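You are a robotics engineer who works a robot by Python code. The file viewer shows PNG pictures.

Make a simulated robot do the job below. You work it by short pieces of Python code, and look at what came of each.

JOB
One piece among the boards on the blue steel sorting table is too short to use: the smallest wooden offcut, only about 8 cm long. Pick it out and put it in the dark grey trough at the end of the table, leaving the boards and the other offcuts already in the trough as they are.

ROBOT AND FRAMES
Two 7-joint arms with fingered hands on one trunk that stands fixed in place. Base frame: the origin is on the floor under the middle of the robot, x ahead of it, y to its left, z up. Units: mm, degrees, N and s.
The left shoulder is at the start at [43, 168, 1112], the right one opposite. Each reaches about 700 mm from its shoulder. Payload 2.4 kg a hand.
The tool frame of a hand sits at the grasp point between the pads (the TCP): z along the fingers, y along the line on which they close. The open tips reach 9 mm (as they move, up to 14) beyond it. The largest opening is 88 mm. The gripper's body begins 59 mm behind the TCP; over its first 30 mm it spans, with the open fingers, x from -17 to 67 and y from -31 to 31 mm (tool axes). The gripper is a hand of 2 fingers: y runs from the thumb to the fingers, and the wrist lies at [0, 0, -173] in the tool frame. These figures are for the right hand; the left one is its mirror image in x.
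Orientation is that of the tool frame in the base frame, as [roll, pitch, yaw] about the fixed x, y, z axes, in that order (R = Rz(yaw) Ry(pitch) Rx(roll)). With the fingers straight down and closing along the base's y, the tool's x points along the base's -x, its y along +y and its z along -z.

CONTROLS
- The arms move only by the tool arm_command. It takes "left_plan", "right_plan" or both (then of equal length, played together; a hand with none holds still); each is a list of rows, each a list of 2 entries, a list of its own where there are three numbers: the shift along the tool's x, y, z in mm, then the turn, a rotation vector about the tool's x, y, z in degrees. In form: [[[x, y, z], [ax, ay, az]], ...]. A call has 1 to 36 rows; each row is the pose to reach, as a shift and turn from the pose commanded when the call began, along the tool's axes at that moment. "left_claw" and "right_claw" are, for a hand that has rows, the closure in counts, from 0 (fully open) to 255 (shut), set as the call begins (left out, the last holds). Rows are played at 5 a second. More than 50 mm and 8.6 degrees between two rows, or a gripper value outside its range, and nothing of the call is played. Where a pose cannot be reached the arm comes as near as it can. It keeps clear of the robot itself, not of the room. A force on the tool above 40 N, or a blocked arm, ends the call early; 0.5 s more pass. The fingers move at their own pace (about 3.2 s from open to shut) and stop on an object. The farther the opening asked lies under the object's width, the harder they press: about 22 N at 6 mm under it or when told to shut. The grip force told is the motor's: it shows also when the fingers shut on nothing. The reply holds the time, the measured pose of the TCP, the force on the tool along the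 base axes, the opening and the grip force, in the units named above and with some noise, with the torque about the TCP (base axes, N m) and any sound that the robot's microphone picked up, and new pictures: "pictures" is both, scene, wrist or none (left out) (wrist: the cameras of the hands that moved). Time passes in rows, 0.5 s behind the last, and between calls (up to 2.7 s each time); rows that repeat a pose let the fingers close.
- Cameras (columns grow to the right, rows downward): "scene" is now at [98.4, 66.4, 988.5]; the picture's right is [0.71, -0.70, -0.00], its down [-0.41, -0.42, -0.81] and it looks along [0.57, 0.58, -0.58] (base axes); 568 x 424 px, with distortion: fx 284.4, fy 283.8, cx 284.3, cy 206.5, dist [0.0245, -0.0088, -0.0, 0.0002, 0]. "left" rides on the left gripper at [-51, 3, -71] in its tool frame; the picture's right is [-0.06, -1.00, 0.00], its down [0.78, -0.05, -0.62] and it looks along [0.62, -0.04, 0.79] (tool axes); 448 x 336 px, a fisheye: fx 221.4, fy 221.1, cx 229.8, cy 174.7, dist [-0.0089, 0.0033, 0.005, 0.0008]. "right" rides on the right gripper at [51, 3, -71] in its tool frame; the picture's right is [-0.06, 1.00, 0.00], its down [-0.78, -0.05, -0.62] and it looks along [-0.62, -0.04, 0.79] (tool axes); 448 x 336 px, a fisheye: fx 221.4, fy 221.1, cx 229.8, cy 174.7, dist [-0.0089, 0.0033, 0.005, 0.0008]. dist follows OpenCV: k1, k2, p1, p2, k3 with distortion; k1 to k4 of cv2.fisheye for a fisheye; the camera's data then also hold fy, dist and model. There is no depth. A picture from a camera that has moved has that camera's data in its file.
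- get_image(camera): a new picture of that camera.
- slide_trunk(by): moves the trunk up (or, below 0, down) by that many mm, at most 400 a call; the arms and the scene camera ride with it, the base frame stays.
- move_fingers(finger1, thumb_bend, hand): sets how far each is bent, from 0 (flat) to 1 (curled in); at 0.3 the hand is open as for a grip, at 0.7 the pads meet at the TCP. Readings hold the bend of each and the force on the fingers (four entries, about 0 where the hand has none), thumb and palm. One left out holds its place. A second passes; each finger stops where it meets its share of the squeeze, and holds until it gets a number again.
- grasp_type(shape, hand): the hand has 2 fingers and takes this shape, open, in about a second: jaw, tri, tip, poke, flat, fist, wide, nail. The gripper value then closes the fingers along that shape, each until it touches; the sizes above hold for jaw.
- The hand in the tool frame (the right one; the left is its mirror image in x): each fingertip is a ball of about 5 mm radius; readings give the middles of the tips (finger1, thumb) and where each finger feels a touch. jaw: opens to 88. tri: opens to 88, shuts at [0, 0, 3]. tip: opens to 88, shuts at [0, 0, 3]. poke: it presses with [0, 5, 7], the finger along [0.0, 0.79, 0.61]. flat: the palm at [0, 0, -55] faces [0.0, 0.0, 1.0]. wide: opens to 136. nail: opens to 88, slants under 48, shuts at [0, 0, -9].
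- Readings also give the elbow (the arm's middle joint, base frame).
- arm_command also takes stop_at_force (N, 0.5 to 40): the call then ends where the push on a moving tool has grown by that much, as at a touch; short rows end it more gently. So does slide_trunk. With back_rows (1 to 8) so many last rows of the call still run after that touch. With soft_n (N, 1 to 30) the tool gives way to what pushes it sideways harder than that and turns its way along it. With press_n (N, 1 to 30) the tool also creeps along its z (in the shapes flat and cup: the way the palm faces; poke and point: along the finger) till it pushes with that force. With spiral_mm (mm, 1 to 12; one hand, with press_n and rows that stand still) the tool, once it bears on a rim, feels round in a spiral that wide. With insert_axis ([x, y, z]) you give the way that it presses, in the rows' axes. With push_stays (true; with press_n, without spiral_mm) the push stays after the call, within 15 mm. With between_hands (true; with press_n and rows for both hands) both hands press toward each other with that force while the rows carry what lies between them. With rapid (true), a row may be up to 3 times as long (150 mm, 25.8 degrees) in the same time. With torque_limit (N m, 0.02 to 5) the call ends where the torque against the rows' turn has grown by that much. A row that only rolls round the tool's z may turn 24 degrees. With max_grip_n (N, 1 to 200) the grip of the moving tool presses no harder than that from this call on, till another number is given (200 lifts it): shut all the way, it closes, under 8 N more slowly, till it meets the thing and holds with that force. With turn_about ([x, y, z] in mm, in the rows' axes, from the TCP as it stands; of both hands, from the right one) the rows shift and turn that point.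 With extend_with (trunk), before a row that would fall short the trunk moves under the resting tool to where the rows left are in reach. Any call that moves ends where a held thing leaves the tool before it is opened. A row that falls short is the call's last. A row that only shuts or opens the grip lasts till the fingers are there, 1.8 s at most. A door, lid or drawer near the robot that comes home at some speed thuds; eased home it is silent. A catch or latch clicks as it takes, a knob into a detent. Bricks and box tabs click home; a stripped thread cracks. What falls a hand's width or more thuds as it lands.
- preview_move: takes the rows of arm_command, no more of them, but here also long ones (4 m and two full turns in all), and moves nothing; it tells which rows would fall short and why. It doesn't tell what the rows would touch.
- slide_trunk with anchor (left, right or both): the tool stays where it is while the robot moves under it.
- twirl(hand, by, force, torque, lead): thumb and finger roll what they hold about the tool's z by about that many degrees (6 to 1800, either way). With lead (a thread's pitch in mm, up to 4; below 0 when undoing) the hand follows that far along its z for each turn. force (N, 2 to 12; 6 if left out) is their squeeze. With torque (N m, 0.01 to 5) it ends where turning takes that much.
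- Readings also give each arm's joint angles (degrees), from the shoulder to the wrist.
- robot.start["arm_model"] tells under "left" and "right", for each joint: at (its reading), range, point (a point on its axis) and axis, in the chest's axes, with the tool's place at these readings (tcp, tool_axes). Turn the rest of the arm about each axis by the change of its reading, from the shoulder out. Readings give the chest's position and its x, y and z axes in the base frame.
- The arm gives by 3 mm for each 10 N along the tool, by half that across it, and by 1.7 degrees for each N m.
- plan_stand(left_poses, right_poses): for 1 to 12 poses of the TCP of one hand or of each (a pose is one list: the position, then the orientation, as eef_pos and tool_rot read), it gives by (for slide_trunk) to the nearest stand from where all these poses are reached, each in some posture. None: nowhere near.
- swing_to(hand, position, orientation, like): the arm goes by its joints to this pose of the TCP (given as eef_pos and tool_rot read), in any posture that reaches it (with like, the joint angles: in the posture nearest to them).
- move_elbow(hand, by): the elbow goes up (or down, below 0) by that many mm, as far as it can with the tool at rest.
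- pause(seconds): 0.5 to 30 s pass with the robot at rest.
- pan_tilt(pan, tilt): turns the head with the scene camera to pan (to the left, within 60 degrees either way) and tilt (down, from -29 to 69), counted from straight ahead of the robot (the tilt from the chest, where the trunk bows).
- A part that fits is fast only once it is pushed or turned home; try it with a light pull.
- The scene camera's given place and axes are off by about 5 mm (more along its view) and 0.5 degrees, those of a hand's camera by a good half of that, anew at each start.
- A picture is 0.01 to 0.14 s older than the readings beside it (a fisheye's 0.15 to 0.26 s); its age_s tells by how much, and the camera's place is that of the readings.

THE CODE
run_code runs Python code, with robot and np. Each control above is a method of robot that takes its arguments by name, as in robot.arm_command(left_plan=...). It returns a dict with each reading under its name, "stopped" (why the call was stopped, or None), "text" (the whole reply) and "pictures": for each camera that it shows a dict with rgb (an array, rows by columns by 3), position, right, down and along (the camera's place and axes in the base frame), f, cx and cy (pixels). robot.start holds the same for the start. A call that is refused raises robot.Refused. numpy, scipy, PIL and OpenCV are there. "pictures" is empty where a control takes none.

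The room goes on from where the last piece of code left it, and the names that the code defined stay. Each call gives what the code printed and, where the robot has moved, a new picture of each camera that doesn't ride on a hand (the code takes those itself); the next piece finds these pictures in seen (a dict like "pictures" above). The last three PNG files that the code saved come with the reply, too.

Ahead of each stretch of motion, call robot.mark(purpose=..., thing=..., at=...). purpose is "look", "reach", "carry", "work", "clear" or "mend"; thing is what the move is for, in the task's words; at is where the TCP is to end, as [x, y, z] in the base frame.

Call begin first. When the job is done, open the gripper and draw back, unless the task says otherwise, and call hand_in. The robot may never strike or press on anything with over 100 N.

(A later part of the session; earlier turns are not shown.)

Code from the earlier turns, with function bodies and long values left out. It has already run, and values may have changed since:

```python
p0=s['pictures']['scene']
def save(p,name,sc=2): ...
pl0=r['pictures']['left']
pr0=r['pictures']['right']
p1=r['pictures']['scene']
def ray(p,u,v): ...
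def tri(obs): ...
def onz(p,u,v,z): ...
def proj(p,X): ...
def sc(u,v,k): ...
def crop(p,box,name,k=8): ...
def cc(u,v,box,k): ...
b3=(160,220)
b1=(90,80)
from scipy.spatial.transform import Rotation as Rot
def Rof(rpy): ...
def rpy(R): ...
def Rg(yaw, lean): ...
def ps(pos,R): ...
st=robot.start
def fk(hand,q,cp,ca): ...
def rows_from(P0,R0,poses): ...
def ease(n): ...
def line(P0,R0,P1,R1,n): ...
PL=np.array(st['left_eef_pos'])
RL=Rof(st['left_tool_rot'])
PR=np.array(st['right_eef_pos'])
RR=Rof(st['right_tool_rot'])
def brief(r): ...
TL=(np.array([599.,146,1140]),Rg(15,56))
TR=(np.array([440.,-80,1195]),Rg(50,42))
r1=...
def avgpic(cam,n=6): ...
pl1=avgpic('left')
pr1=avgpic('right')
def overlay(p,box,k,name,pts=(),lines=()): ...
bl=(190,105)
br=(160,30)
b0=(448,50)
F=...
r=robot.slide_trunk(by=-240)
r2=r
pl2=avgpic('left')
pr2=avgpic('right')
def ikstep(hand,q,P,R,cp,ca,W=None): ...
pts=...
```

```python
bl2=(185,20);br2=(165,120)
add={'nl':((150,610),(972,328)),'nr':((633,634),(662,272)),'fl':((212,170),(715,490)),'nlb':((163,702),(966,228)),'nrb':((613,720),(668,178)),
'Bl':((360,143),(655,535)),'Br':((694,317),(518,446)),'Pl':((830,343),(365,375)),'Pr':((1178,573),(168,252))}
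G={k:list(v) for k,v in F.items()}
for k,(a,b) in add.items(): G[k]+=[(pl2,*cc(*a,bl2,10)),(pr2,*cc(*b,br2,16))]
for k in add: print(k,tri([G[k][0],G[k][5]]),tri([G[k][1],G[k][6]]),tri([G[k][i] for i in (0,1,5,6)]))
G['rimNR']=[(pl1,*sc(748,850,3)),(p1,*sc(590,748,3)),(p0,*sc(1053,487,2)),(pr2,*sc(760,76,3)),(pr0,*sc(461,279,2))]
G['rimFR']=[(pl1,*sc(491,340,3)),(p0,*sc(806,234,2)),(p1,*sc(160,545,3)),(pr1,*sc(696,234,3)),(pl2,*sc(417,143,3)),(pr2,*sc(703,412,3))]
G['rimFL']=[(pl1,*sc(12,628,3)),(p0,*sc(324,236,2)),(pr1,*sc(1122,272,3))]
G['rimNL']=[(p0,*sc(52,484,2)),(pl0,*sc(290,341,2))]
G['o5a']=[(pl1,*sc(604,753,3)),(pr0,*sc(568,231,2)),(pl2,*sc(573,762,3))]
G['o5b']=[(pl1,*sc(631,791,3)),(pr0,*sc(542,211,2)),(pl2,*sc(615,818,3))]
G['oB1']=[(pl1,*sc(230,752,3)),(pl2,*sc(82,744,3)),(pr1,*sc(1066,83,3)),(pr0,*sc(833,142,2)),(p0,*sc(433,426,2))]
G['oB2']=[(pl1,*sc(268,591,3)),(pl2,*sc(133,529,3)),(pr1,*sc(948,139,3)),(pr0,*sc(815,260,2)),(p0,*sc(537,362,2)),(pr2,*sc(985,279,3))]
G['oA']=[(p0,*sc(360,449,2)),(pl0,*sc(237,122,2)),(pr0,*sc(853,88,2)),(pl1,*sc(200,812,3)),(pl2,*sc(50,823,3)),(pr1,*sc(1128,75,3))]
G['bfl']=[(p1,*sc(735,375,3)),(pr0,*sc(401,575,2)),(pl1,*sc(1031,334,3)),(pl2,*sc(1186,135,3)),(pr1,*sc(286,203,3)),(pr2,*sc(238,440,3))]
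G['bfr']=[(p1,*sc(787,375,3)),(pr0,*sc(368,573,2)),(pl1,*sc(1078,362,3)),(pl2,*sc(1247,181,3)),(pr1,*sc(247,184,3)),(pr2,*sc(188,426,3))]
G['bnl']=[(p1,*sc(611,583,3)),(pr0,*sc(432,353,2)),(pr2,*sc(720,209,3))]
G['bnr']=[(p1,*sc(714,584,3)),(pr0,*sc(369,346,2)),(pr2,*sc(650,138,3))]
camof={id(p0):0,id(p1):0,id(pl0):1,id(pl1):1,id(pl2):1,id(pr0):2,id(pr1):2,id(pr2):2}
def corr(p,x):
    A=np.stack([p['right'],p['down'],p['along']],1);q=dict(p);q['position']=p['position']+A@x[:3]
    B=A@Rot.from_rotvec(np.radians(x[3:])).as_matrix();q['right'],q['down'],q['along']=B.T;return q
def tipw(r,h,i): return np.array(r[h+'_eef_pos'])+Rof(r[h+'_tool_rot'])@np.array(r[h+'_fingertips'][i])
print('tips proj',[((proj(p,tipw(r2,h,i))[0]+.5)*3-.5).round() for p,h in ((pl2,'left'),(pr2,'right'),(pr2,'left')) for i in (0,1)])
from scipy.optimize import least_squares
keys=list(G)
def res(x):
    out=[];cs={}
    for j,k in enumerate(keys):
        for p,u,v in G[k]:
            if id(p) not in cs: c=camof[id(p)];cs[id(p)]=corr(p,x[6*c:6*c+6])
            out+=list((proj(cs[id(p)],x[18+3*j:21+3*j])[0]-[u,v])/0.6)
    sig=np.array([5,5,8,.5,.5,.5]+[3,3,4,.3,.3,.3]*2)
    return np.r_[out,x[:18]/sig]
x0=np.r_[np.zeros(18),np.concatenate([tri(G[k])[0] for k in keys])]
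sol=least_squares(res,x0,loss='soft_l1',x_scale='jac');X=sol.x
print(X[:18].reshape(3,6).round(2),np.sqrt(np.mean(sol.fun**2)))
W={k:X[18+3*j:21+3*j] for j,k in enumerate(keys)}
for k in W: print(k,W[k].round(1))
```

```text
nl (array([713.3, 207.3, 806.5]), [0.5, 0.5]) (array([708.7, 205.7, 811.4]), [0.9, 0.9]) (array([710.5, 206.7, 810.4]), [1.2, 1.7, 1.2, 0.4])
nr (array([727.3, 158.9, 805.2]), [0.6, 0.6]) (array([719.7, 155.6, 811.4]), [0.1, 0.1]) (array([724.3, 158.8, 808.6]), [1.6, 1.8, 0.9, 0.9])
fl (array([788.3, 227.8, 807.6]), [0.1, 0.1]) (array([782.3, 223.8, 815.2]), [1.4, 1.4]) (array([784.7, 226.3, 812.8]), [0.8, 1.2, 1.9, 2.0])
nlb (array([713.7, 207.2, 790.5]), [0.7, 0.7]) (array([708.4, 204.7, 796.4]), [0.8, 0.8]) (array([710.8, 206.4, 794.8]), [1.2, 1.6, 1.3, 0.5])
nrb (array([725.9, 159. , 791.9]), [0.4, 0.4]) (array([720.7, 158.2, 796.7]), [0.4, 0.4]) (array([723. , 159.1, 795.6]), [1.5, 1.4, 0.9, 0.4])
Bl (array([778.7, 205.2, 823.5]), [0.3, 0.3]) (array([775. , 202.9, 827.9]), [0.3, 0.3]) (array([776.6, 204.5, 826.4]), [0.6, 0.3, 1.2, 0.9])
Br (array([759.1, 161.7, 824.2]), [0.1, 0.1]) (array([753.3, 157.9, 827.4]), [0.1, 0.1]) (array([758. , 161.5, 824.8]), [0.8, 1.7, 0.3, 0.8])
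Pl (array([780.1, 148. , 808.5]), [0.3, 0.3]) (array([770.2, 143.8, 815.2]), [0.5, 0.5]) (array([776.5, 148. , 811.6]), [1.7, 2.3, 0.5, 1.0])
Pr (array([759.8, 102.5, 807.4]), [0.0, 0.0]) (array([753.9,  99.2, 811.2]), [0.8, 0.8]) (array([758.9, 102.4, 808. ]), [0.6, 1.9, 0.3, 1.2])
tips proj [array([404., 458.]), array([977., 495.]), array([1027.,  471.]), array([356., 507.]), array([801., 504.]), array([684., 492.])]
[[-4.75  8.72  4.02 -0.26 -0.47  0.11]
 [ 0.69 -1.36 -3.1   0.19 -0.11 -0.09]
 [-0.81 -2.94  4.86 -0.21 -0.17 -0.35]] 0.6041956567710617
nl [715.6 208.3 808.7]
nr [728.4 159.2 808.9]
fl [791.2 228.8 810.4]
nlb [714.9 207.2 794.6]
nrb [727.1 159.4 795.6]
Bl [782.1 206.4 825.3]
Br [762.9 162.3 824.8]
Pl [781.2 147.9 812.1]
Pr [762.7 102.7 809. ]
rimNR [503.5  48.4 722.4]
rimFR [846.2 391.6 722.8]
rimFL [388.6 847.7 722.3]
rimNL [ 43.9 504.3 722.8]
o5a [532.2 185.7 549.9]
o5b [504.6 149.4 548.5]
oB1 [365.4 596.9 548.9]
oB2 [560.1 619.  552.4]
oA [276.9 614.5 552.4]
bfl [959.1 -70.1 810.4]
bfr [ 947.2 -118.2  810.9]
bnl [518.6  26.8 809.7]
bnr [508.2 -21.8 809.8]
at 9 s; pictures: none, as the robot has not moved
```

```python
cp,ca=r2['chest position'],r2['chest axes']
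hd=np.array([np.cos(np.radians(15.1)),np.sin(np.radians(15.1)),0]);lat=np.array([-hd[1],hd[0],0])
NE=np.array([721,183.5,0.]);Pg=NE+23*hd+[0,0,804];RG=Rg(15.1,60)
P2=np.array(r2['left_eef_pos']);R2=Rof(r2['left_tool_rot'])
print(robot.preview_move(left_plan=rows_from(P2,R2,line(P2,R2,Pg,RG,8)))['text'])
def nullwalk(q,P,R,dz):
    q,pts=ikstep('left',q,P,R,cp,ca);z0=pts[3][2]
    for i in range(400):
        p,Rr,pts,axs=fk('left',q,cp,ca)
        if pts[3][2]>=z0+dz:break
        J=np.array([np.r_[np.cross(a,p-o)/1000,a*.3] for a,o in zip(axs,pts)]).T
        n=np.linalg.svd(J)[2][-1]
        if fk('left',q+n,cp,ca)[2][3][2]<pts[3][2]:n=-n
        q,_=ikstep('left',q+n*1.5,P,R,cp,ca)
    return q
rim=[W[k] for k in('rimNR','rimFR','rimFL','rimNL','rimNR')]
rimpts=np.concatenate([np.linspace(rim[i],rim[i+1],80) for i in range(4)])
wall=np.concatenate([rimpts-[0,0,d] for d in (0,40,80,120,160)])
from scipy.spatial import cKDTree
kd=cKDTree(wall)
def clear(pts,P):
    return [round(kd.query(np.linspace(a,b,20))[0].min()) for a,b in((pts[1],pts[3]),(pts[3],pts[5]),(pts[5],P))]
def swivel(pts):
    a=pts[5]-pts[1];a/=np.linalg.norm(a);e=pts[3]-pts[1];e-=a*(a@e);l=np.cross([0,0,1],a);l/=np.linalg.norm(l);return round(np.degrees(np.arctan2(e@np.cross(a,l),e@l)))
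def ST(s,t,z): return np.array([(550+455)/2+(s-t)/2**.5,(550-455)/2+(s+t)/2**.5,z])
for dz in (200,250,280):
    q0=nullwalk(r2['left_joint angles'],P2,R2,dz);pts=fk('left',q0,cp,ca)[2];print('dz',dz,q0.round(),pts[3].round(),swivel(pts))
    q=q0;A=(P2,R2)
    for B in [(Pg,RG),(Pg-70*hd,RG),(Pg-120*hd+[0,30,40],RG)]:
        for P,R in line(*A,*B,10): q,pts=ikstep('left',q,P,R,cp,ca)
        A=B;print('   ',q.round(),pts[3].round(),swivel(pts),clear(pts,P))
    for (s_,t_,yaw,lean) in [(250,210,15,60),(280,230,15,60),(280,250,30,60),(230,230,15,45),(260,230,15,45),(220,250,15,30)]:
        qq=q;AA=A;mn=[999]*3
        for B in [(ST(s_,t_,790),Rg(yaw,lean)),(ST(s_,t_,545+55*np.sin(np.radians(60-lean))),Rg(yaw,lean))]:
            for P,R in line(*AA,*B,12): qq,pts=ikstep('left',qq,P,R,cp,ca);mn=np.minimum(mn,clear(pts,P))
            AA=B
        print('  place',(s_,t_,yaw,lean),P.round(),qq.round(),pts[3].round(),swivel(pts),mn)
```

```text
every row is in reach
left fingertips at the last pose, as now bent (base frame): [[735.0, 232.0, 802.0], [756.0, 150.0, 802.0]]
dz 200 [ 140.   34. -111.   93.   63.  -71.  169.] [293. 294. 994.] 21
    [ 115.   15. -112.   36.   63.  -41.  149.] [355. 209. 900.] 21 [175, 168, 107]
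    [ 124.   29. -116.   76.   48.  -55.  174.] [329. 274. 935.] 23 [196, 173, 89]
    [ 133.   38. -116.   92.   50.  -62.  174.] [296. 315. 961.] 21 [209, 216, 122]
  place (250, 210, 15, 60) [531. 373. 545.] [  92.   62. -125.   87.  -17.  -38.  220.] [228. 393. 818.] 35 [103  81 120]
  place (280, 230, 15, 60) [538. 408. 545.] [  88.   63. -119.   79.  -21.  -30.  222.] [220. 396. 812.] 34 [ 97  85 121]
  place (280, 250, 30, 60) [524. 422. 545.] [  95.   60. -131.   82.   -5.  -45.  223.] [237. 389. 823.] 40 [109  89 121]
  place (230, 230, 15, 45) [502. 373. 559.] [ 104.   68. -130.   95.   16.  -32.  190.] [209. 408. 849.] 32 [129  96 121]
  place (260, 230, 15, 45) [524. 394. 559.] [ 101.   66. -126.   86.   23.  -26.  183.] [218. 403. 843.] 32 [125 108 121]
  place (220, 250, 15, 30) [481. 380. 572.] [ 115.   70. -134.   95.   57.  -34.  153.] [201. 413. 869.] 29 [146 120 121]
dz 250 [ 154.   26. -134.   93.   74.  -56.  176.] [ 270.  265. 1045.] 42
    [ 120.   11. -132.   36.   79.  -35.  152.] [354. 199. 916.] 41 [189, 168, 107]
    [ 135.   21. -139.   76.   58.  -43.  185.] [324. 244. 979.] 46 [224, 173, 89]
    [ 147.   29. -140.   92.   58.  -48.  186.] [ 286.  281. 1015.] 43 [238, 216, 122]
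  place (250, 210, 15, 60) [531. 373. 545.] [ 100.   58. -139.   87.  -18.  -40.  229.] [245. 385. 833.] 44 [117  87 120]
  place (280, 230, 15, 60) [538. 408. 545.] [  95.   61. -132.   79.  -23.  -32.  230.] [233. 391. 824.] 42 [109  93 121]
  place (280, 250, 30, 60) [524. 422. 545.] [ 103.   55. -146.   82.   -4.  -46.  233.] [256. 377. 840.] 50 [123  96 121]
  place (230, 230, 15, 45) [502. 373. 559.] [ 113.   64. -144.   95.   12.  -31.  200.] [224. 401. 865.] 39 [143 101 121]
  place (260, 230, 15, 45) [524. 394. 559.] [ 110.   62. -139.   86.   18.  -24.  194.] [230. 397. 858.] 39 [138 114 121]
  place (220, 250, 15, 30) [481. 380. 572.] [ 128.   62. -156.   95.   56.  -26.  164.] [224. 399. 899.] 42 [169 128 121]
dz 280 [ 162.   17. -148.   93.   83.  -44.  179.] [ 255.  230. 1074.] 58
    [ 122.    9. -144.   36.   90.  -31.  153.] [353. 191. 924.] 53 [196, 168, 107]
    [ 141.   12. -155.   76.   65.  -34.  193.] [ 321.  211. 1002.] 63 [239, 173, 89]
    [ 154.   18. -156.   92.   62.  -37.  196.] [ 280.  240. 1047.] 61 [250, 216, 122]
  place (250, 210, 15, 60) [531. 373. 545.] [ 103.   55. -145.   87.  -18.  -41.  234.] [253. 380. 840.] 48 [123  90 120]
  place (280, 230, 15, 60) [538. 408. 545.] [  98.   59. -137.   79.  -23.  -33.  234.] [239. 388. 829.] 45 [114  96 121]
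  place (280, 250, 30, 60) [524. 422. 545.] [ 106.   52. -152.   82.   -4.  -46.  238.] [266. 370. 847.] 56 [129  98 121]
  place (230, 230, 15, 45) [502. 373. 559.] [ 116.   62. -148.   95.   10.  -30.  205.] [230. 398. 871.] 43 [148 103 121]
  place (260, 230, 15, 45) [524. 394. 559.] [ 112.   61. -144.   86.   15.  -24.  199.] [236. 394. 864.] 42 [142 117 121]
  place (220, 250, 15, 30) [481. 380. 572.] [ 132.   56. -165.   95.   53.  -20.  174.] [240. 387. 915.] 51 [181 131 121]
at 9 s; pictures: scene
```

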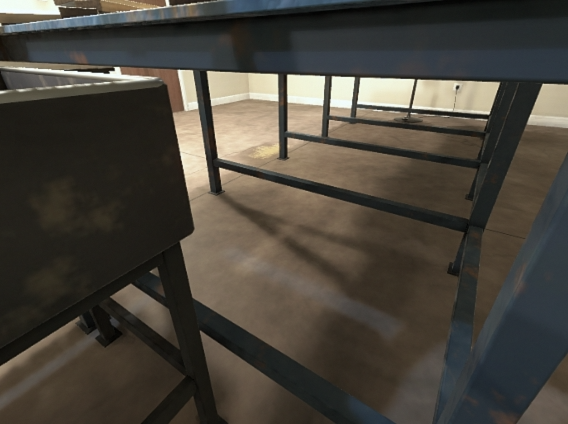

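```python
for dz in (140,170,190):
    q0=nullwalk(r2['left_joint angles'],P2,R2,dz);pts=fk('left',q0,cp,ca)[2];print('dz',dz,q0.round(),pts[3].round(),swivel(pts))
    q=q0;A=(P2,R2)
    for B in [(Pg,RG),(Pg-58*hd,RG),(Pg-100*hd+[0,25,50],Rg(15,52))]:
        for P,R in line(*A,*B,10): q,pts=ikstep('left',q,P,R,cp,ca)
        A=B;print('   ',q.round(),pts[3].round(),swivel(pts),clear(pts,P))
    for (s_,t_,yaw,lean) in [(220,250,15,30),(220,250,35,30),(260,230,15,30),(260,230,35,30),(270,260,35,35),(240,250,30,22),(240,180,25,30)]:
        qq=q;AA=A;mn=[999]*3
        for B in [(ST(s_,t_,790),Rg(yaw,lean)),(ST(s_,t_,545),Rg(yaw,lean))]:
            for P,R in line(*AA,*B,12): qq,pts=ikstep('left',qq,P,R,cp,ca);mn=np.minimum(mn,clear(pts,P))
            AA=B
        print('  place',(s_,t_,yaw,lean),P.round(),qq.round(),pts[3].round(),swivel(pts),mn)
```

```text
dz 140 [122.  36. -85.  93.  50. -84. 160.] [314. 302. 935.] -1
    [108.  16. -88.  36.  46. -47. 143.] [356. 213. 879.] -1 [156, 157, 107]
    [109.  30. -91.  71.  38. -62. 160.] [336. 277. 882.] 1 [157, 166, 91]
    [116.  36. -87.  79.  52. -73. 151.] [319. 303. 913.] -2 [179, 197, 131]
  place (220, 250, 15, 30) [481. 380. 545.] [  86.   71. -103.   91.   53.  -38.  148.] [191. 414. 827.] 20 [109  96 127]
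  place (220, 250, 35, 30) [481. 380. 545.] [  86.   67. -102.   92.   46.  -51.  172.] [207. 405. 822.] 18 [106  94 127]
  place (260, 230, 15, 30) [524. 394. 545.] [ 85.  64. -98.  76.  64. -37. 134.] [221. 397. 815.] 17 [100 101 126]
  place (260, 230, 35, 30) [524. 394. 545.] [ 86.  60. -98.  77.  53. -48. 162.] [235. 387. 811.] 15 [ 98 100 126]
  place (270, 260, 35, 35) [510. 422. 545.] [  85.   65. -101.   80.   45.  -44.  168.] [216. 400. 816.] 19 [101  99 127]
  place (240, 250, 30, 22) [495. 394. 545.] [ 87.  65. -98.  80.  65. -50. 148.] [219. 399. 820.] 16 [105 105 127]
  place (240, 180, 25, 30) [545. 344. 545.] [ 86.  56. -97.  77.  53. -48. 156.] [251. 374. 806.] 13 [ 93  96 123]
dz 170 [130.  36. -98.  93.  56. -78. 165.] [304. 301. 964.] 9
    [ 111.   16. -100.   36.   54.  -45.  146.] [355. 212. 890.] 10 [165, 168, 107]
    [ 116.   29. -103.   71.   44.  -58.  165.] [334. 275. 906.] 12 [176, 172, 91]
    [ 124.   36. -100.   79.   58.  -67.  156.] [313. 301. 938.] 8 [196, 220, 131]
  place (220, 250, 15, 30) [481. 380. 545.] [  98.   70. -118.   91.   53.  -35.  152.] [200. 412. 841.] 25 [122 104 127]
  place (220, 250, 35, 30) [481. 380. 545.] [  98.   66. -117.   92.   48.  -48.  177.] [217. 403. 838.] 24 [121 102 127]
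  place (260, 230, 15, 30) [524. 394. 545.] [  95.   63. -113.   76.   67.  -33.  138.] [230. 394. 831.] 25 [115 113 126]
  place (260, 230, 35, 30) [524. 394. 545.] [  95.   59. -113.   77.   57.  -44.  166.] [244. 385. 829.] 24 [114 113 126]
  place (270, 260, 35, 35) [510. 422. 545.] [  95.   64. -116.   80.   47.  -40.  173.] [226. 397. 831.] 26 [115 109 127]
  place (240, 250, 30, 22) [495. 394. 545.] [  97.   63. -113.   80.   69.  -45.  151.] [228. 397. 836.] 23 [120 117 127]
  place (240, 180, 25, 30) [545. 344. 545.] [  95.   54. -111.   77.   56.  -43.  161.] [261. 371. 825.] 21 [110 108 123]
dz 190 [ 137.   34. -107.   93.   61.  -73.  168.] [296. 297. 985.] 17
    [ 114.   15. -108.   36.   60.  -42.  148.] [355. 210. 897.] 18 [172, 168, 107]
    [ 121.   28. -112.   71.   48.  -54.  169.] [333. 270. 924.] 20 [188, 172, 91]
    [ 130.   34. -109.   79.   63.  -63.  158.] [309. 297. 957.] 16 [208, 238, 131]
  place (220, 250, 15, 30) [481. 380. 545.] [ 105.   68. -128.   91.   53.  -32.  156.] [208. 409. 851.] 30 [132 109 127]
  place (220, 250, 35, 30) [481. 380. 545.] [ 105.   64. -127.   92.   49.  -45.  181.] [226. 399. 851.] 30 [131 107 127]
  place (260, 230, 15, 30) [524. 394. 545.] [ 101.   61. -123.   76.   69.  -29.  141.] [237. 391. 842.] 31 [124 121 126]
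  place (260, 230, 35, 30) [524. 394. 545.] [ 101.   57. -123.   77.   59.  -41.  169.] [252. 381. 842.] 30 [124 120 126]
  place (270, 260, 35, 35) [510. 422. 545.] [ 102.   62. -126.   80.   48.  -37.  177.] [234. 394. 843.] 32 [125 116 127]
  place (240, 250, 30, 22) [495. 394. 545.] [ 104.   62. -124.   80.   72.  -41.  153.] [235. 393. 849.] 29 [130 124 127]
  place (240, 180, 25, 30) [545. 344. 545.] [ 100.   53. -121.   77.   59.  -40.  164.] [269. 367. 838.] 28 [122 115 123]
at 9 s; pictures: none, as the robot has not moved
```

```python
Pa=Pg-32*hd+[0,0,19]
robot.mark(purpose="reach", thing="smallest wooden offcut", at=Pa.round().tolist())
r=robot.move_elbow(hand='left',by=180); brief(r); r3=r
if r['stopped'] is None and r['left_elbow'][2]>900:
    P3=np.array(r['left_eef_pos']);R3=Rof(r['left_tool_rot'])
    r=robot.arm_command(left_plan=rows_from(P3,R3,line(P3,R3,Pa,RG,8))); print('---');brief(r); r4=r
    pl3=avgpic('left');pr3=avgpic('right');save(pl3,'l3.png',3);save(pr3,'r3.png',3)
```

```text
stopped None
clock 11.2
left_eef_pos [598.6, 144.2, 900.2]
left_tool_rot [179.9, 56.0, -165.2]
left_force [0.0, -0.7, 0.9]
left_wrist_torque [-0.01, -0.01, 0.0]
left_finger_gap 71.5
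left_finger_force 0.1
left_finger forces [0.0, 0.0, 0.0, 0.1, 0.0, 0.0]
left_fingertips [[-0.1, 41.9, 4.5], [0.2, -41.7, 3.0]]
left_joint angles [133.6, 35.5, -101.1, 94.2, 58.6, -77.4, 166.6]
left_elbow [299.6, 300.5, 972.2]
right_eef_pos [439.7, -81.4, 954.6]
right_joint angles [105.1, 36.2, -35.2, 108.3, 90.9, -102.7, -69.7]
right_elbow [314.5, -315.8, 886.2]
chest position [72.3, 0.3, 873.1]
chest axes [[0.9604, 0.0001, -0.2787], [0.0, 1.0, 0.0001], [0.2787, -0.0001, 0.9604]]
trunk travel left (down, up) [-102.0, 748.0]
---
stopped None
clock 13.3
left_eef_pos [712.6, 180.6, 821.8]
left_tool_rot [179.6, 60.2, -165.4]
left_force [-0.1, -0.1, -0.7]
left_wrist_torque [0.0, 0.02, -0.03]
left_finger_gap 71.5
left_finger_force 0.0
left_finger forces [0.1, 0.0, 0.0, 0.0, 0.0, 0.1]
left_fingertips [[-0.1, 41.9, 4.5], [0.2, -41.7, 3.0]]
left_joint angles [117.9, 25.1, -103.8, 60.5, 49.4, -53.8, 158.7]
left_elbow [340.3, 258.6, 912.8]
right_eef_pos [439.4, -81.4, 954.9]
right_joint angles [105.2, 36.2, -35.1, 108.4, 91.0, -102.8, -69.6]
right_elbow [314.5, -315.8, 886.2]
chest position [72.3, -0.2, 870.6]
chest axes [[0.9602, 0.0, -0.2793], [0.0, 1.0, 0.0002], [0.2793, -0.0002, 0.9602]]
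trunk travel left (down, up) [-102.0, 748.0]
* left joints allow a turn about the tool's z of [340.0, -20.0]
at 13 s; pictures: scene, l3.png, r3.png
```

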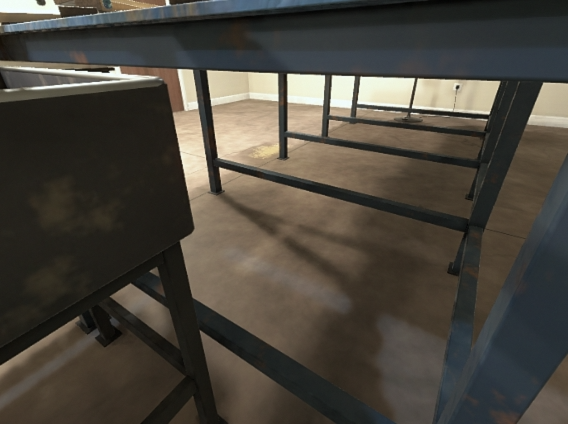

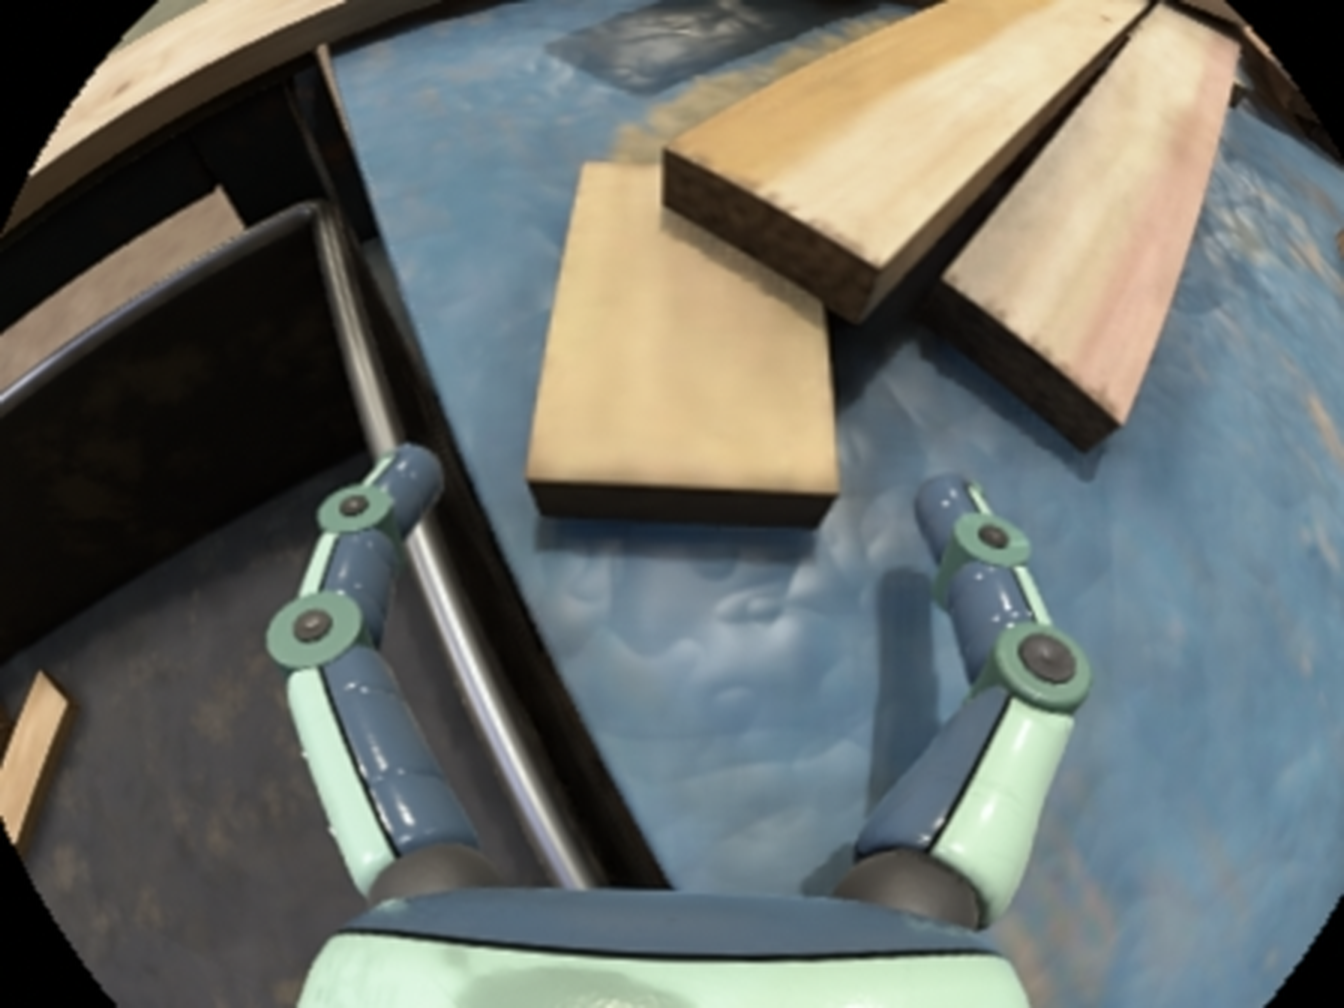

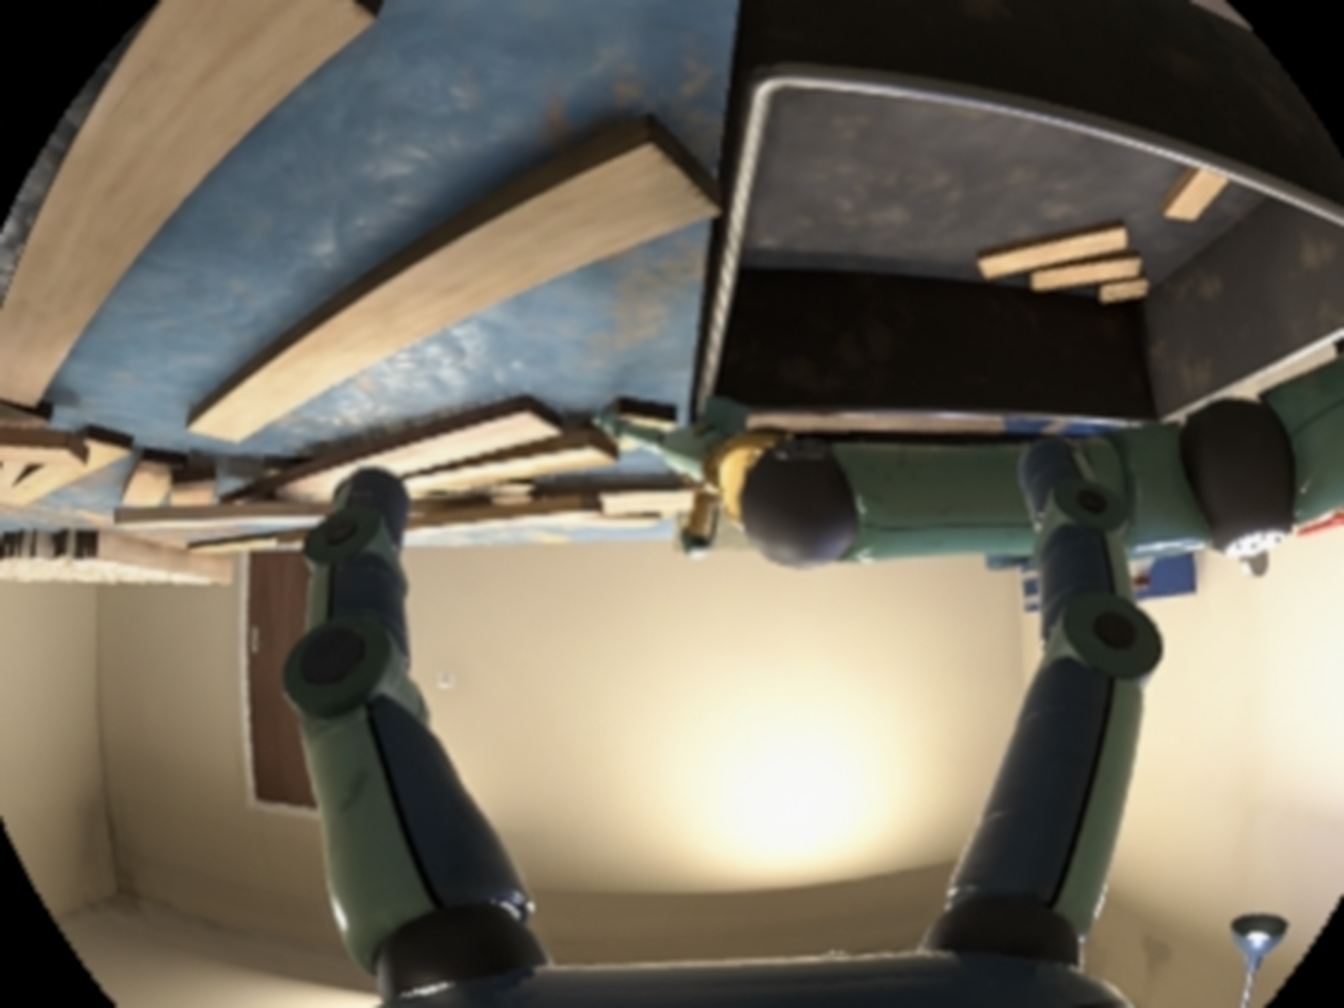

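```python
camof[id(pl3)]=1
for k,(u,v) in dict(nl=(526,479),nr=(840,494),fl=(582,162),nlb=(541,517),nrb=(818,529),Bl=(663,150),Br=(881,268),Pl=(941,279),Pr=(1123,426)).items():
    G[k].append((pl3,*sc(u,v,3))); print(k,tri([G[k][0],G[k][5],G[k][-1]]))
def res2(x):
    q=corr(pl3,x[6:12])
    e=[(proj(q,tipw(r4,'left',i))[0]-sc(*uv,3))/2.5 for i,uv in enumerate([(411,474),(945,504)])]
    return np.r_[res(x)]
sol=least_squares(res2,X,loss='soft_l1',x_scale='jac');X=sol.x
print(X[:18].reshape(3,6).round(2),np.sqrt(np.mean(sol.fun**2)))
W={k:X[18+3*j:21+3*j] for j,k in enumerate(keys)}
for k in list(W)[:9]+['rimNR','o5a','o5b','oB1','oB2']: print(k,W[k].round(1))
for p in (pl3,corr(pl3,X[6:12])): print([((proj(p,tipw(r4,'left',i))[0]+.5)*3-.5).round() for i in (0,1)])
P4=np.array(r4['left_eef_pos']);R4=Rof(r4['left_tool_rot'])
overlay(pr3,(190,115,290,195),13,'c1.png',[(str(t),P4+R4@np.array(t)) for t in [(0,-42,3),(37,0,-70),(30,31,-45),(40,-20,-92)]])
```

```text
nl (array([714. , 207.5, 805.7]), [0.7, 0.3, 0.5])
nr (array([727.1, 158.7, 805.9]), [0.8, 0.5, 0.6])
fl (array([787.5, 227.2, 809.4]), [0.3, 0.9, 1.1])
nlb (array([714.2, 207.4, 789.9]), [0.8, 0.6, 0.3])
nrb (array([726.3, 158.9, 791.9]), [0.6, 0.4, 0.6])
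Bl (array([778.2, 205.1, 824.4]), [0.4, 0.5, 0.5])
Br (array([758.6, 161.7, 825.7]), [0.2, 0.9, 1.1])
Pl (array([778.7, 147.6, 810.6]), [0.6, 0.8, 0.8])
Pr (array([760.3, 102.6, 807.8]), [0.6, 0.6, 1.2])
[[-5.3   7.55  3.49 -0.32 -0.35  0.16]
 [ 0.82 -0.42 -2.96  0.26 -0.02  0.08]
 [-0.38 -2.04  4.71 -0.15 -0.29 -0.29]] 0.6560547537626442
nl [714.2 206.5 809.9]
nr [727.  157.8 810. ]
fl [791.  227.5 811.2]
nlb [713.7 205.9 795.9]
nrb [726.1 158.2 796.6]
Bl [781.3 205.3 826.1]
Br [762.7 160.9 825.9]
Pl [779.8 146.3 813.4]
Pr [762.  101.5 810.2]
rimNR [503.3  47.9 723.5]
o5a [532.5 185.3 550.3]
o5b [504.8 149.1 548.9]
oB1 [366.8 597.3 548.4]
oB2 [561.5 618.7 552.2]
[array([397., 463.]), array([971., 499.])]
[array([400., 471.]), array([958., 505.])]
at 13 s; pictures: c1.png
```

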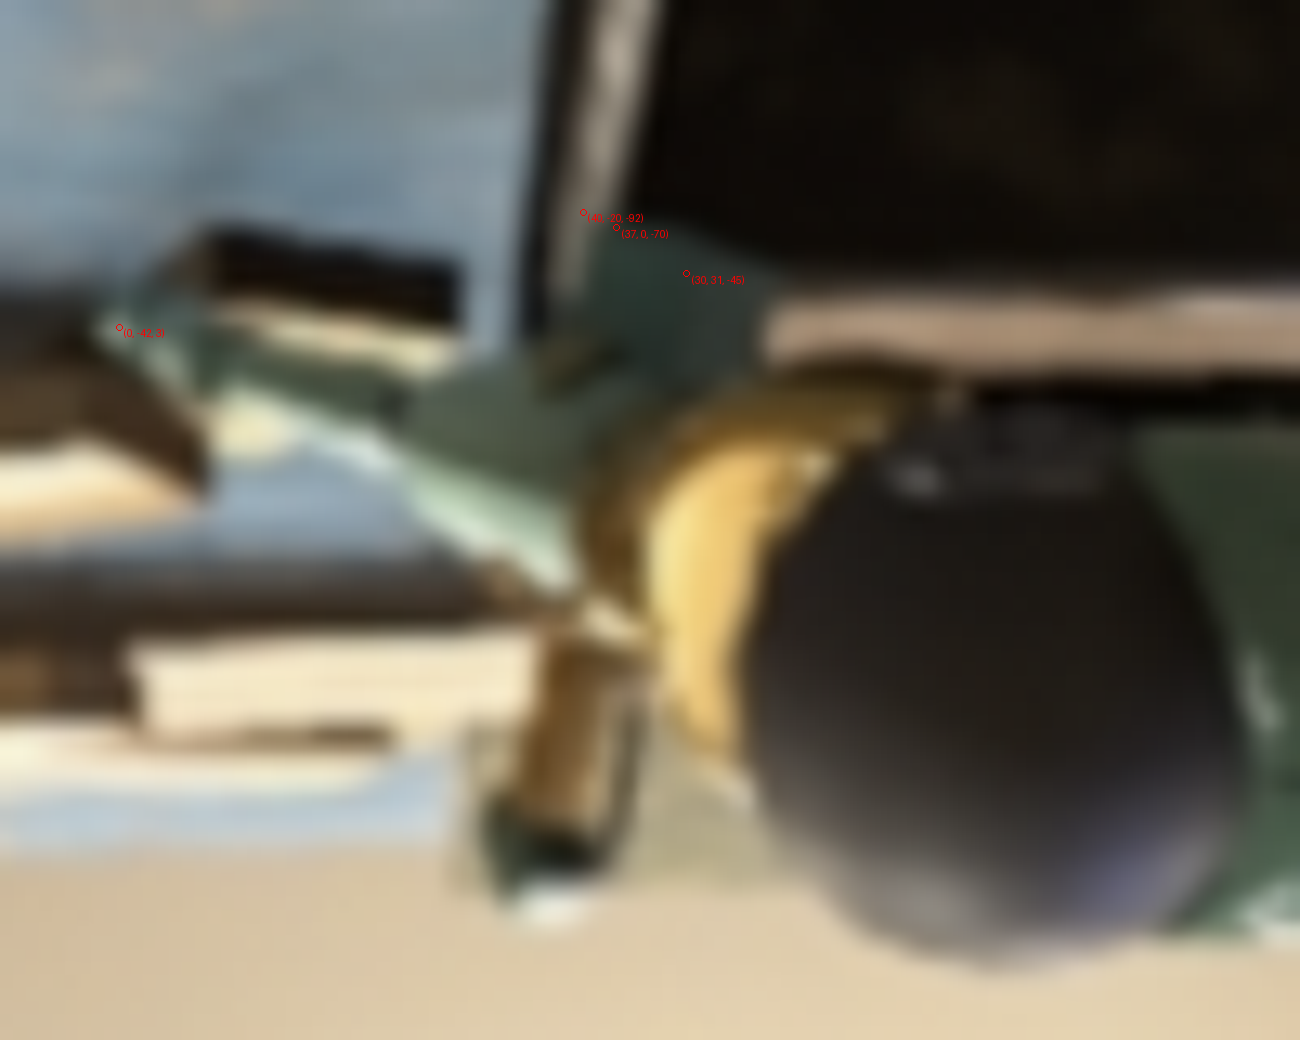

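```python
NE=np.array([720.6,182.6,0.]);Pg=NE+23*hd+[0,0,803.3]
robot.mark(purpose="reach", thing="smallest wooden offcut", at=Pg.round().tolist())
r=robot.arm_command(left_plan=rows_from(P4,R4,line(P4,R4,Pg,RG,5)),stop_at_force=4); brief(r); r5=r
pl4=avgpic('left');pr4=avgpic('right');save(pl4,'l4.png',3);crop(pr4,(175,110,275,180),'c1.png',12)
```

```text
stopped stopped in row 5 (left hand): the force on the tool changed by as much as was asked; the commanded pose now lies on the row's line, as far along as the tool got
clock 15.6
left_eef_pos [740.5, 188.1, 806.9]
left_tool_rot [-179.7, 59.9, -164.9]
left_force [0.8, -0.8, 3.2]
left_wrist_torque [0.11, -0.02, 0.0]
left_finger_gap 72.4
left_finger_force 0.1
left_finger forces [2.3, 0.0, 0.0, 0.0, 0.8, 0.1]
left_fingertips [[-1.2, 43.5, 2.8], [0.2, -41.7, 3.0]]
left_joint angles [113.3, 17.9, -101.6, 42.3, 53.4, -46.4, 149.3]
left_elbow [352.7, 225.0, 897.9]
right_eef_pos [439.6, -81.6, 954.6]
right_joint angles [105.2, 36.2, -35.1, 108.3, 90.9, -102.7, -69.6]
right_elbow [314.5, -315.8, 886.2]
chest position [72.1, -0.4, 870.6]
chest axes [[0.9603, 0.0001, -0.2791], [0.0, 1.0, 0.0004], [0.2791, -0.0004, 0.9603]]
trunk travel left (down, up) [-101.0, 749.0]
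* left_touch [[2.7, 44.8, 8.6], [3.7, -45.9, 7.8]]
* left joints allow a turn about the tool's z of [330.0, -30.0]
* stopped in row 5 (left hand) the force on the tool changed by as much as was asked; the commanded pose now lies on the row's line, as far along as the tool got
at 16 s; pictures: scene, l4.png, c1.png
```

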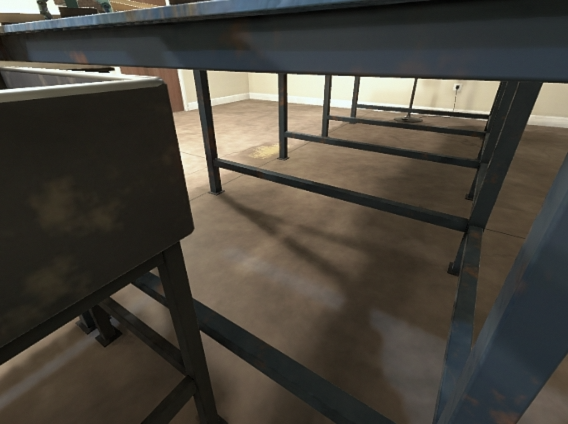

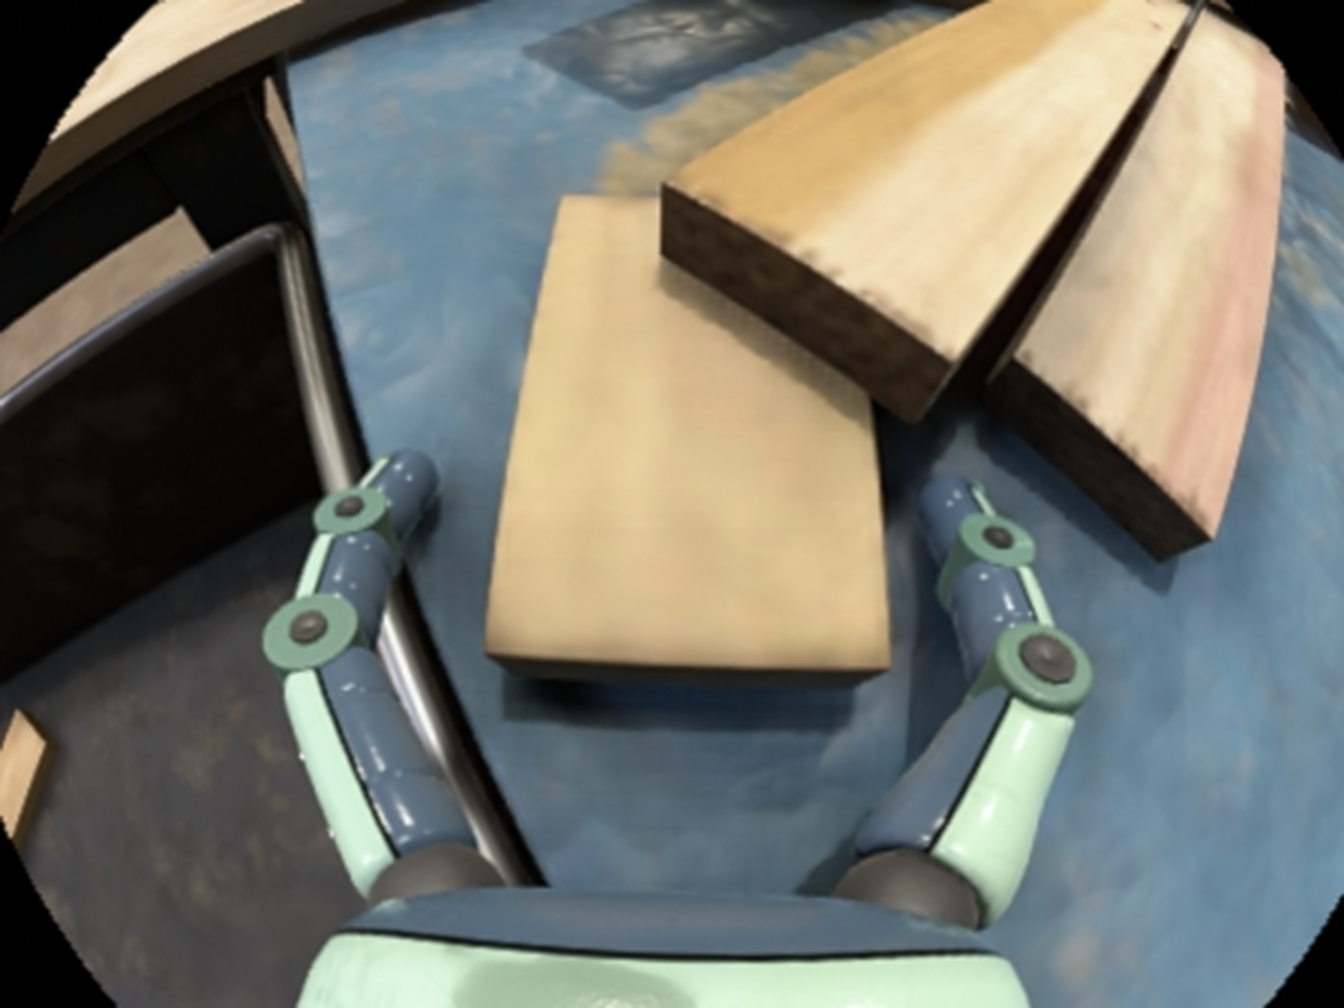

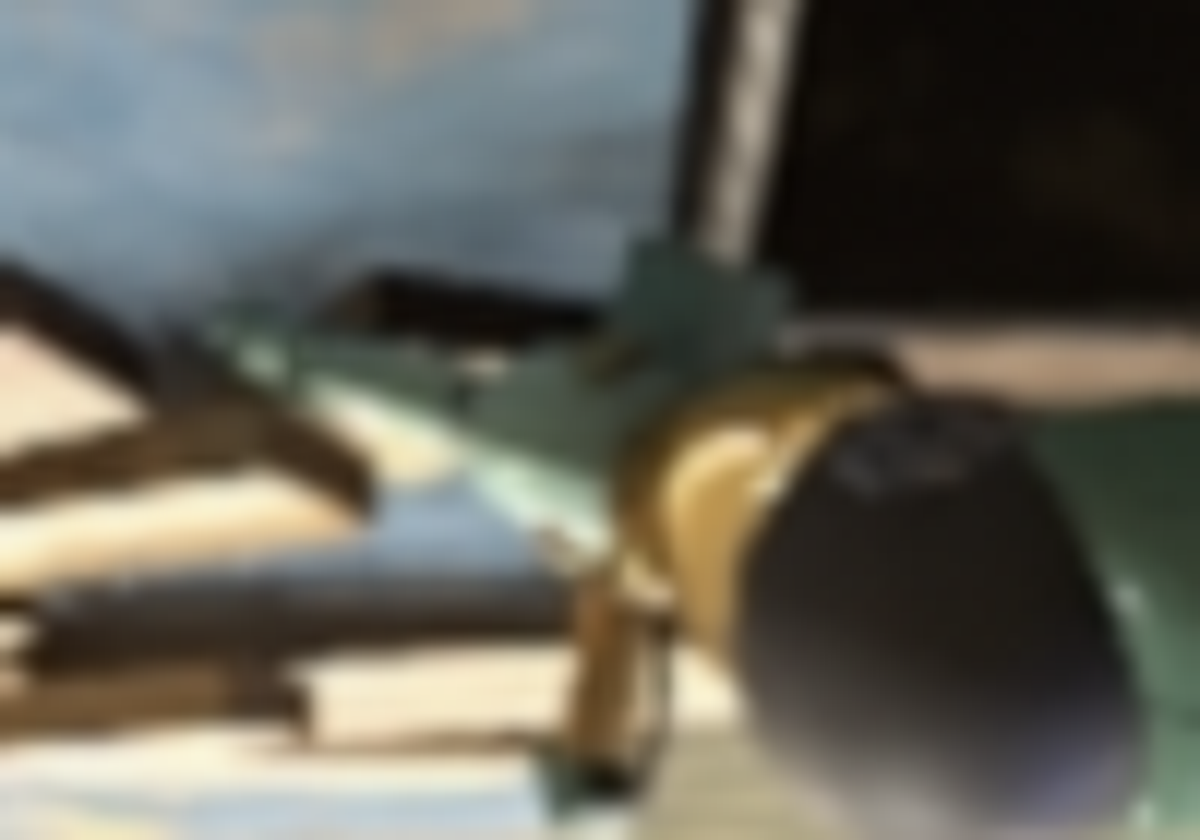

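```python
R5=Rof(r5['left_tool_rot'])
d=np.array([0,0,4.7])+1.5*hd
row=[(R5.T@d).round(2).tolist(),[0,0,0]]
robot.mark(purpose="reach", thing="smallest wooden offcut", at=[741,188,810])
r=robot.arm_command(left_plan=[row]*5,left_claw=255,max_grip_n=16); brief(r); r6=r
pl5=avgpic('left');pr5=avgpic('right');save(pl5,'l5.png',3);crop(pr5,(175,110,275,180),'c1.png',12)
```

```text
stopped None
clock 17.9
left_eef_pos [742.0, 187.9, 813.1]
left_tool_rot [-179.7, 59.9, -164.7]
left_force [-0.3, 0.2, 0.2]
left_wrist_torque [0.06, 0.01, -0.05]
left_finger_gap 40.7
left_finger_force 15.6
left_finger forces [17.0, 0.1, 0.0, 0.0, 17.1, 0.1]
left_fingertips [[0.3, 19.8, 3.3], [-0.2, -34.4, 2.6]]
left_joint angles [113.6, 17.6, -101.0, 41.6, 54.1, -46.8, 148.1]
left_elbow [351.3, 224.5, 896.7]
right_eef_pos [439.5, -81.6, 954.8]
right_joint angles [105.2, 36.2, -35.1, 108.4, 91.0, -102.8, -69.6]
right_elbow [314.5, -315.8, 886.2]
chest position [72.5, -0.3, 870.6]
chest axes [[0.9601, 0.0001, -0.2795], [0.0, 1.0, 0.0003], [0.2795, -0.0003, 0.9601]]
trunk travel left (down, up) [-101.0, 749.0]
* left_mean force [-0.01, 0.04, 0.0]
* left_touch [[0.5, 17.8, 2.9], [0.5, -32.0, 0.7]]
* right_mean force [-0.13, -0.04, -0.05]
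* left joints allow a turn about the tool's z of [320.0, -30.0]
at 18 s; pictures: scene, l5.png, c1.png
```

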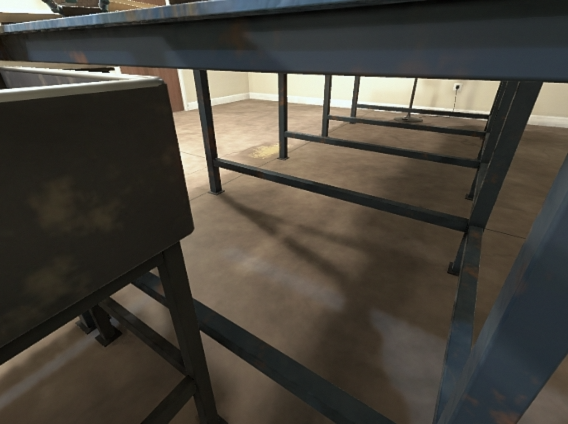

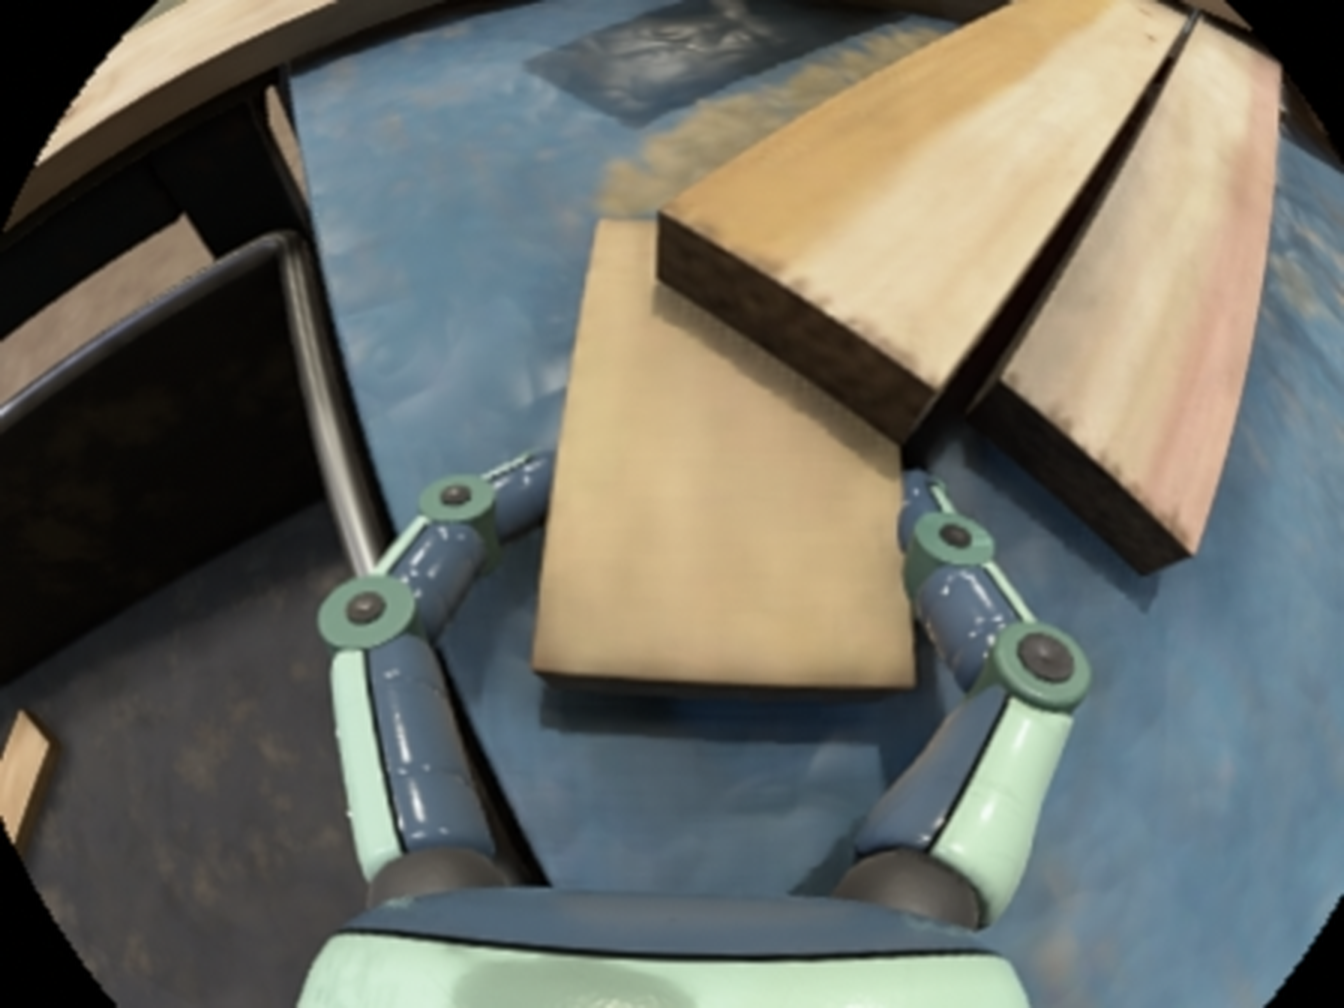

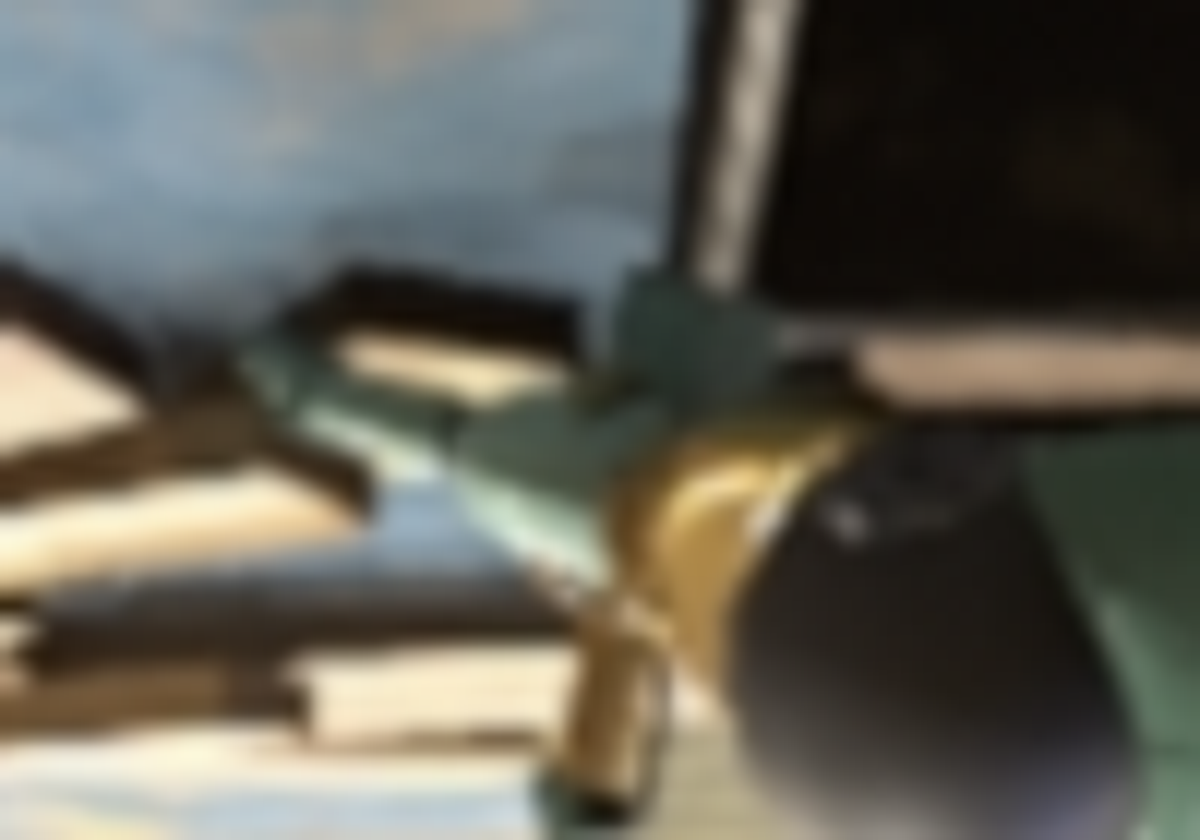

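```python
P6=np.array(r6['left_eef_pos']);R6=Rof(r6['left_tool_rot'])
Pp=P6-56*hd
robot.mark(purpose="carry", thing="smallest wooden offcut", at=Pp.round().tolist())
r=robot.arm_command(left_plan=rows_from(P6,R6,line(P6,R6,Pp,R6,10)),stop_at_force=8); brief(r); r7=r
pl6=avgpic('left');pr6=avgpic('right');save(pl6,'l6.png',3);save(pr6,'r6.png',3)
```

```text
stopped None
clock 21.0
left_eef_pos [685.5, 173.8, 811.0]
left_tool_rot [-179.6, 60.0, -164.7]
left_force [0.7, 0.1, 3.0]
left_wrist_torque [0.04, 0.0, 0.01]
left_finger_gap 40.3
left_finger_force 16.4
left_finger forces [17.6, 0.0, 0.0, 0.0, 17.4, 0.0]
left_fingertips [[-0.1, 21.5, 3.7], [-0.2, -34.3, 3.4]]
left_joint angles [114.5, 30.7, -97.7, 73.0, 42.0, -61.0, 163.1]
left_elbow [330.1, 282.8, 900.5]
right_eef_pos [439.4, -81.4, 954.9]
right_joint angles [105.1, 36.2, -35.1, 108.4, 90.9, -102.7, -69.7]
right_elbow [314.5, -315.8, 886.2]
chest position [72.0, -0.2, 871.1]
chest axes [[0.9604, 0.0001, -0.2786], [0.0, 1.0, 0.0002], [0.2786, -0.0002, 0.9604]]
trunk travel left (down, up) [-101.0, 749.0]
* left_touch [[0.0, 18.8, 3.6], [-0.2, -31.0, 3.3]]
* left joints allow a turn about the tool's z of [350.0, -80.0]
at 21 s; pictures: scene, l6.png, r6.png
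```

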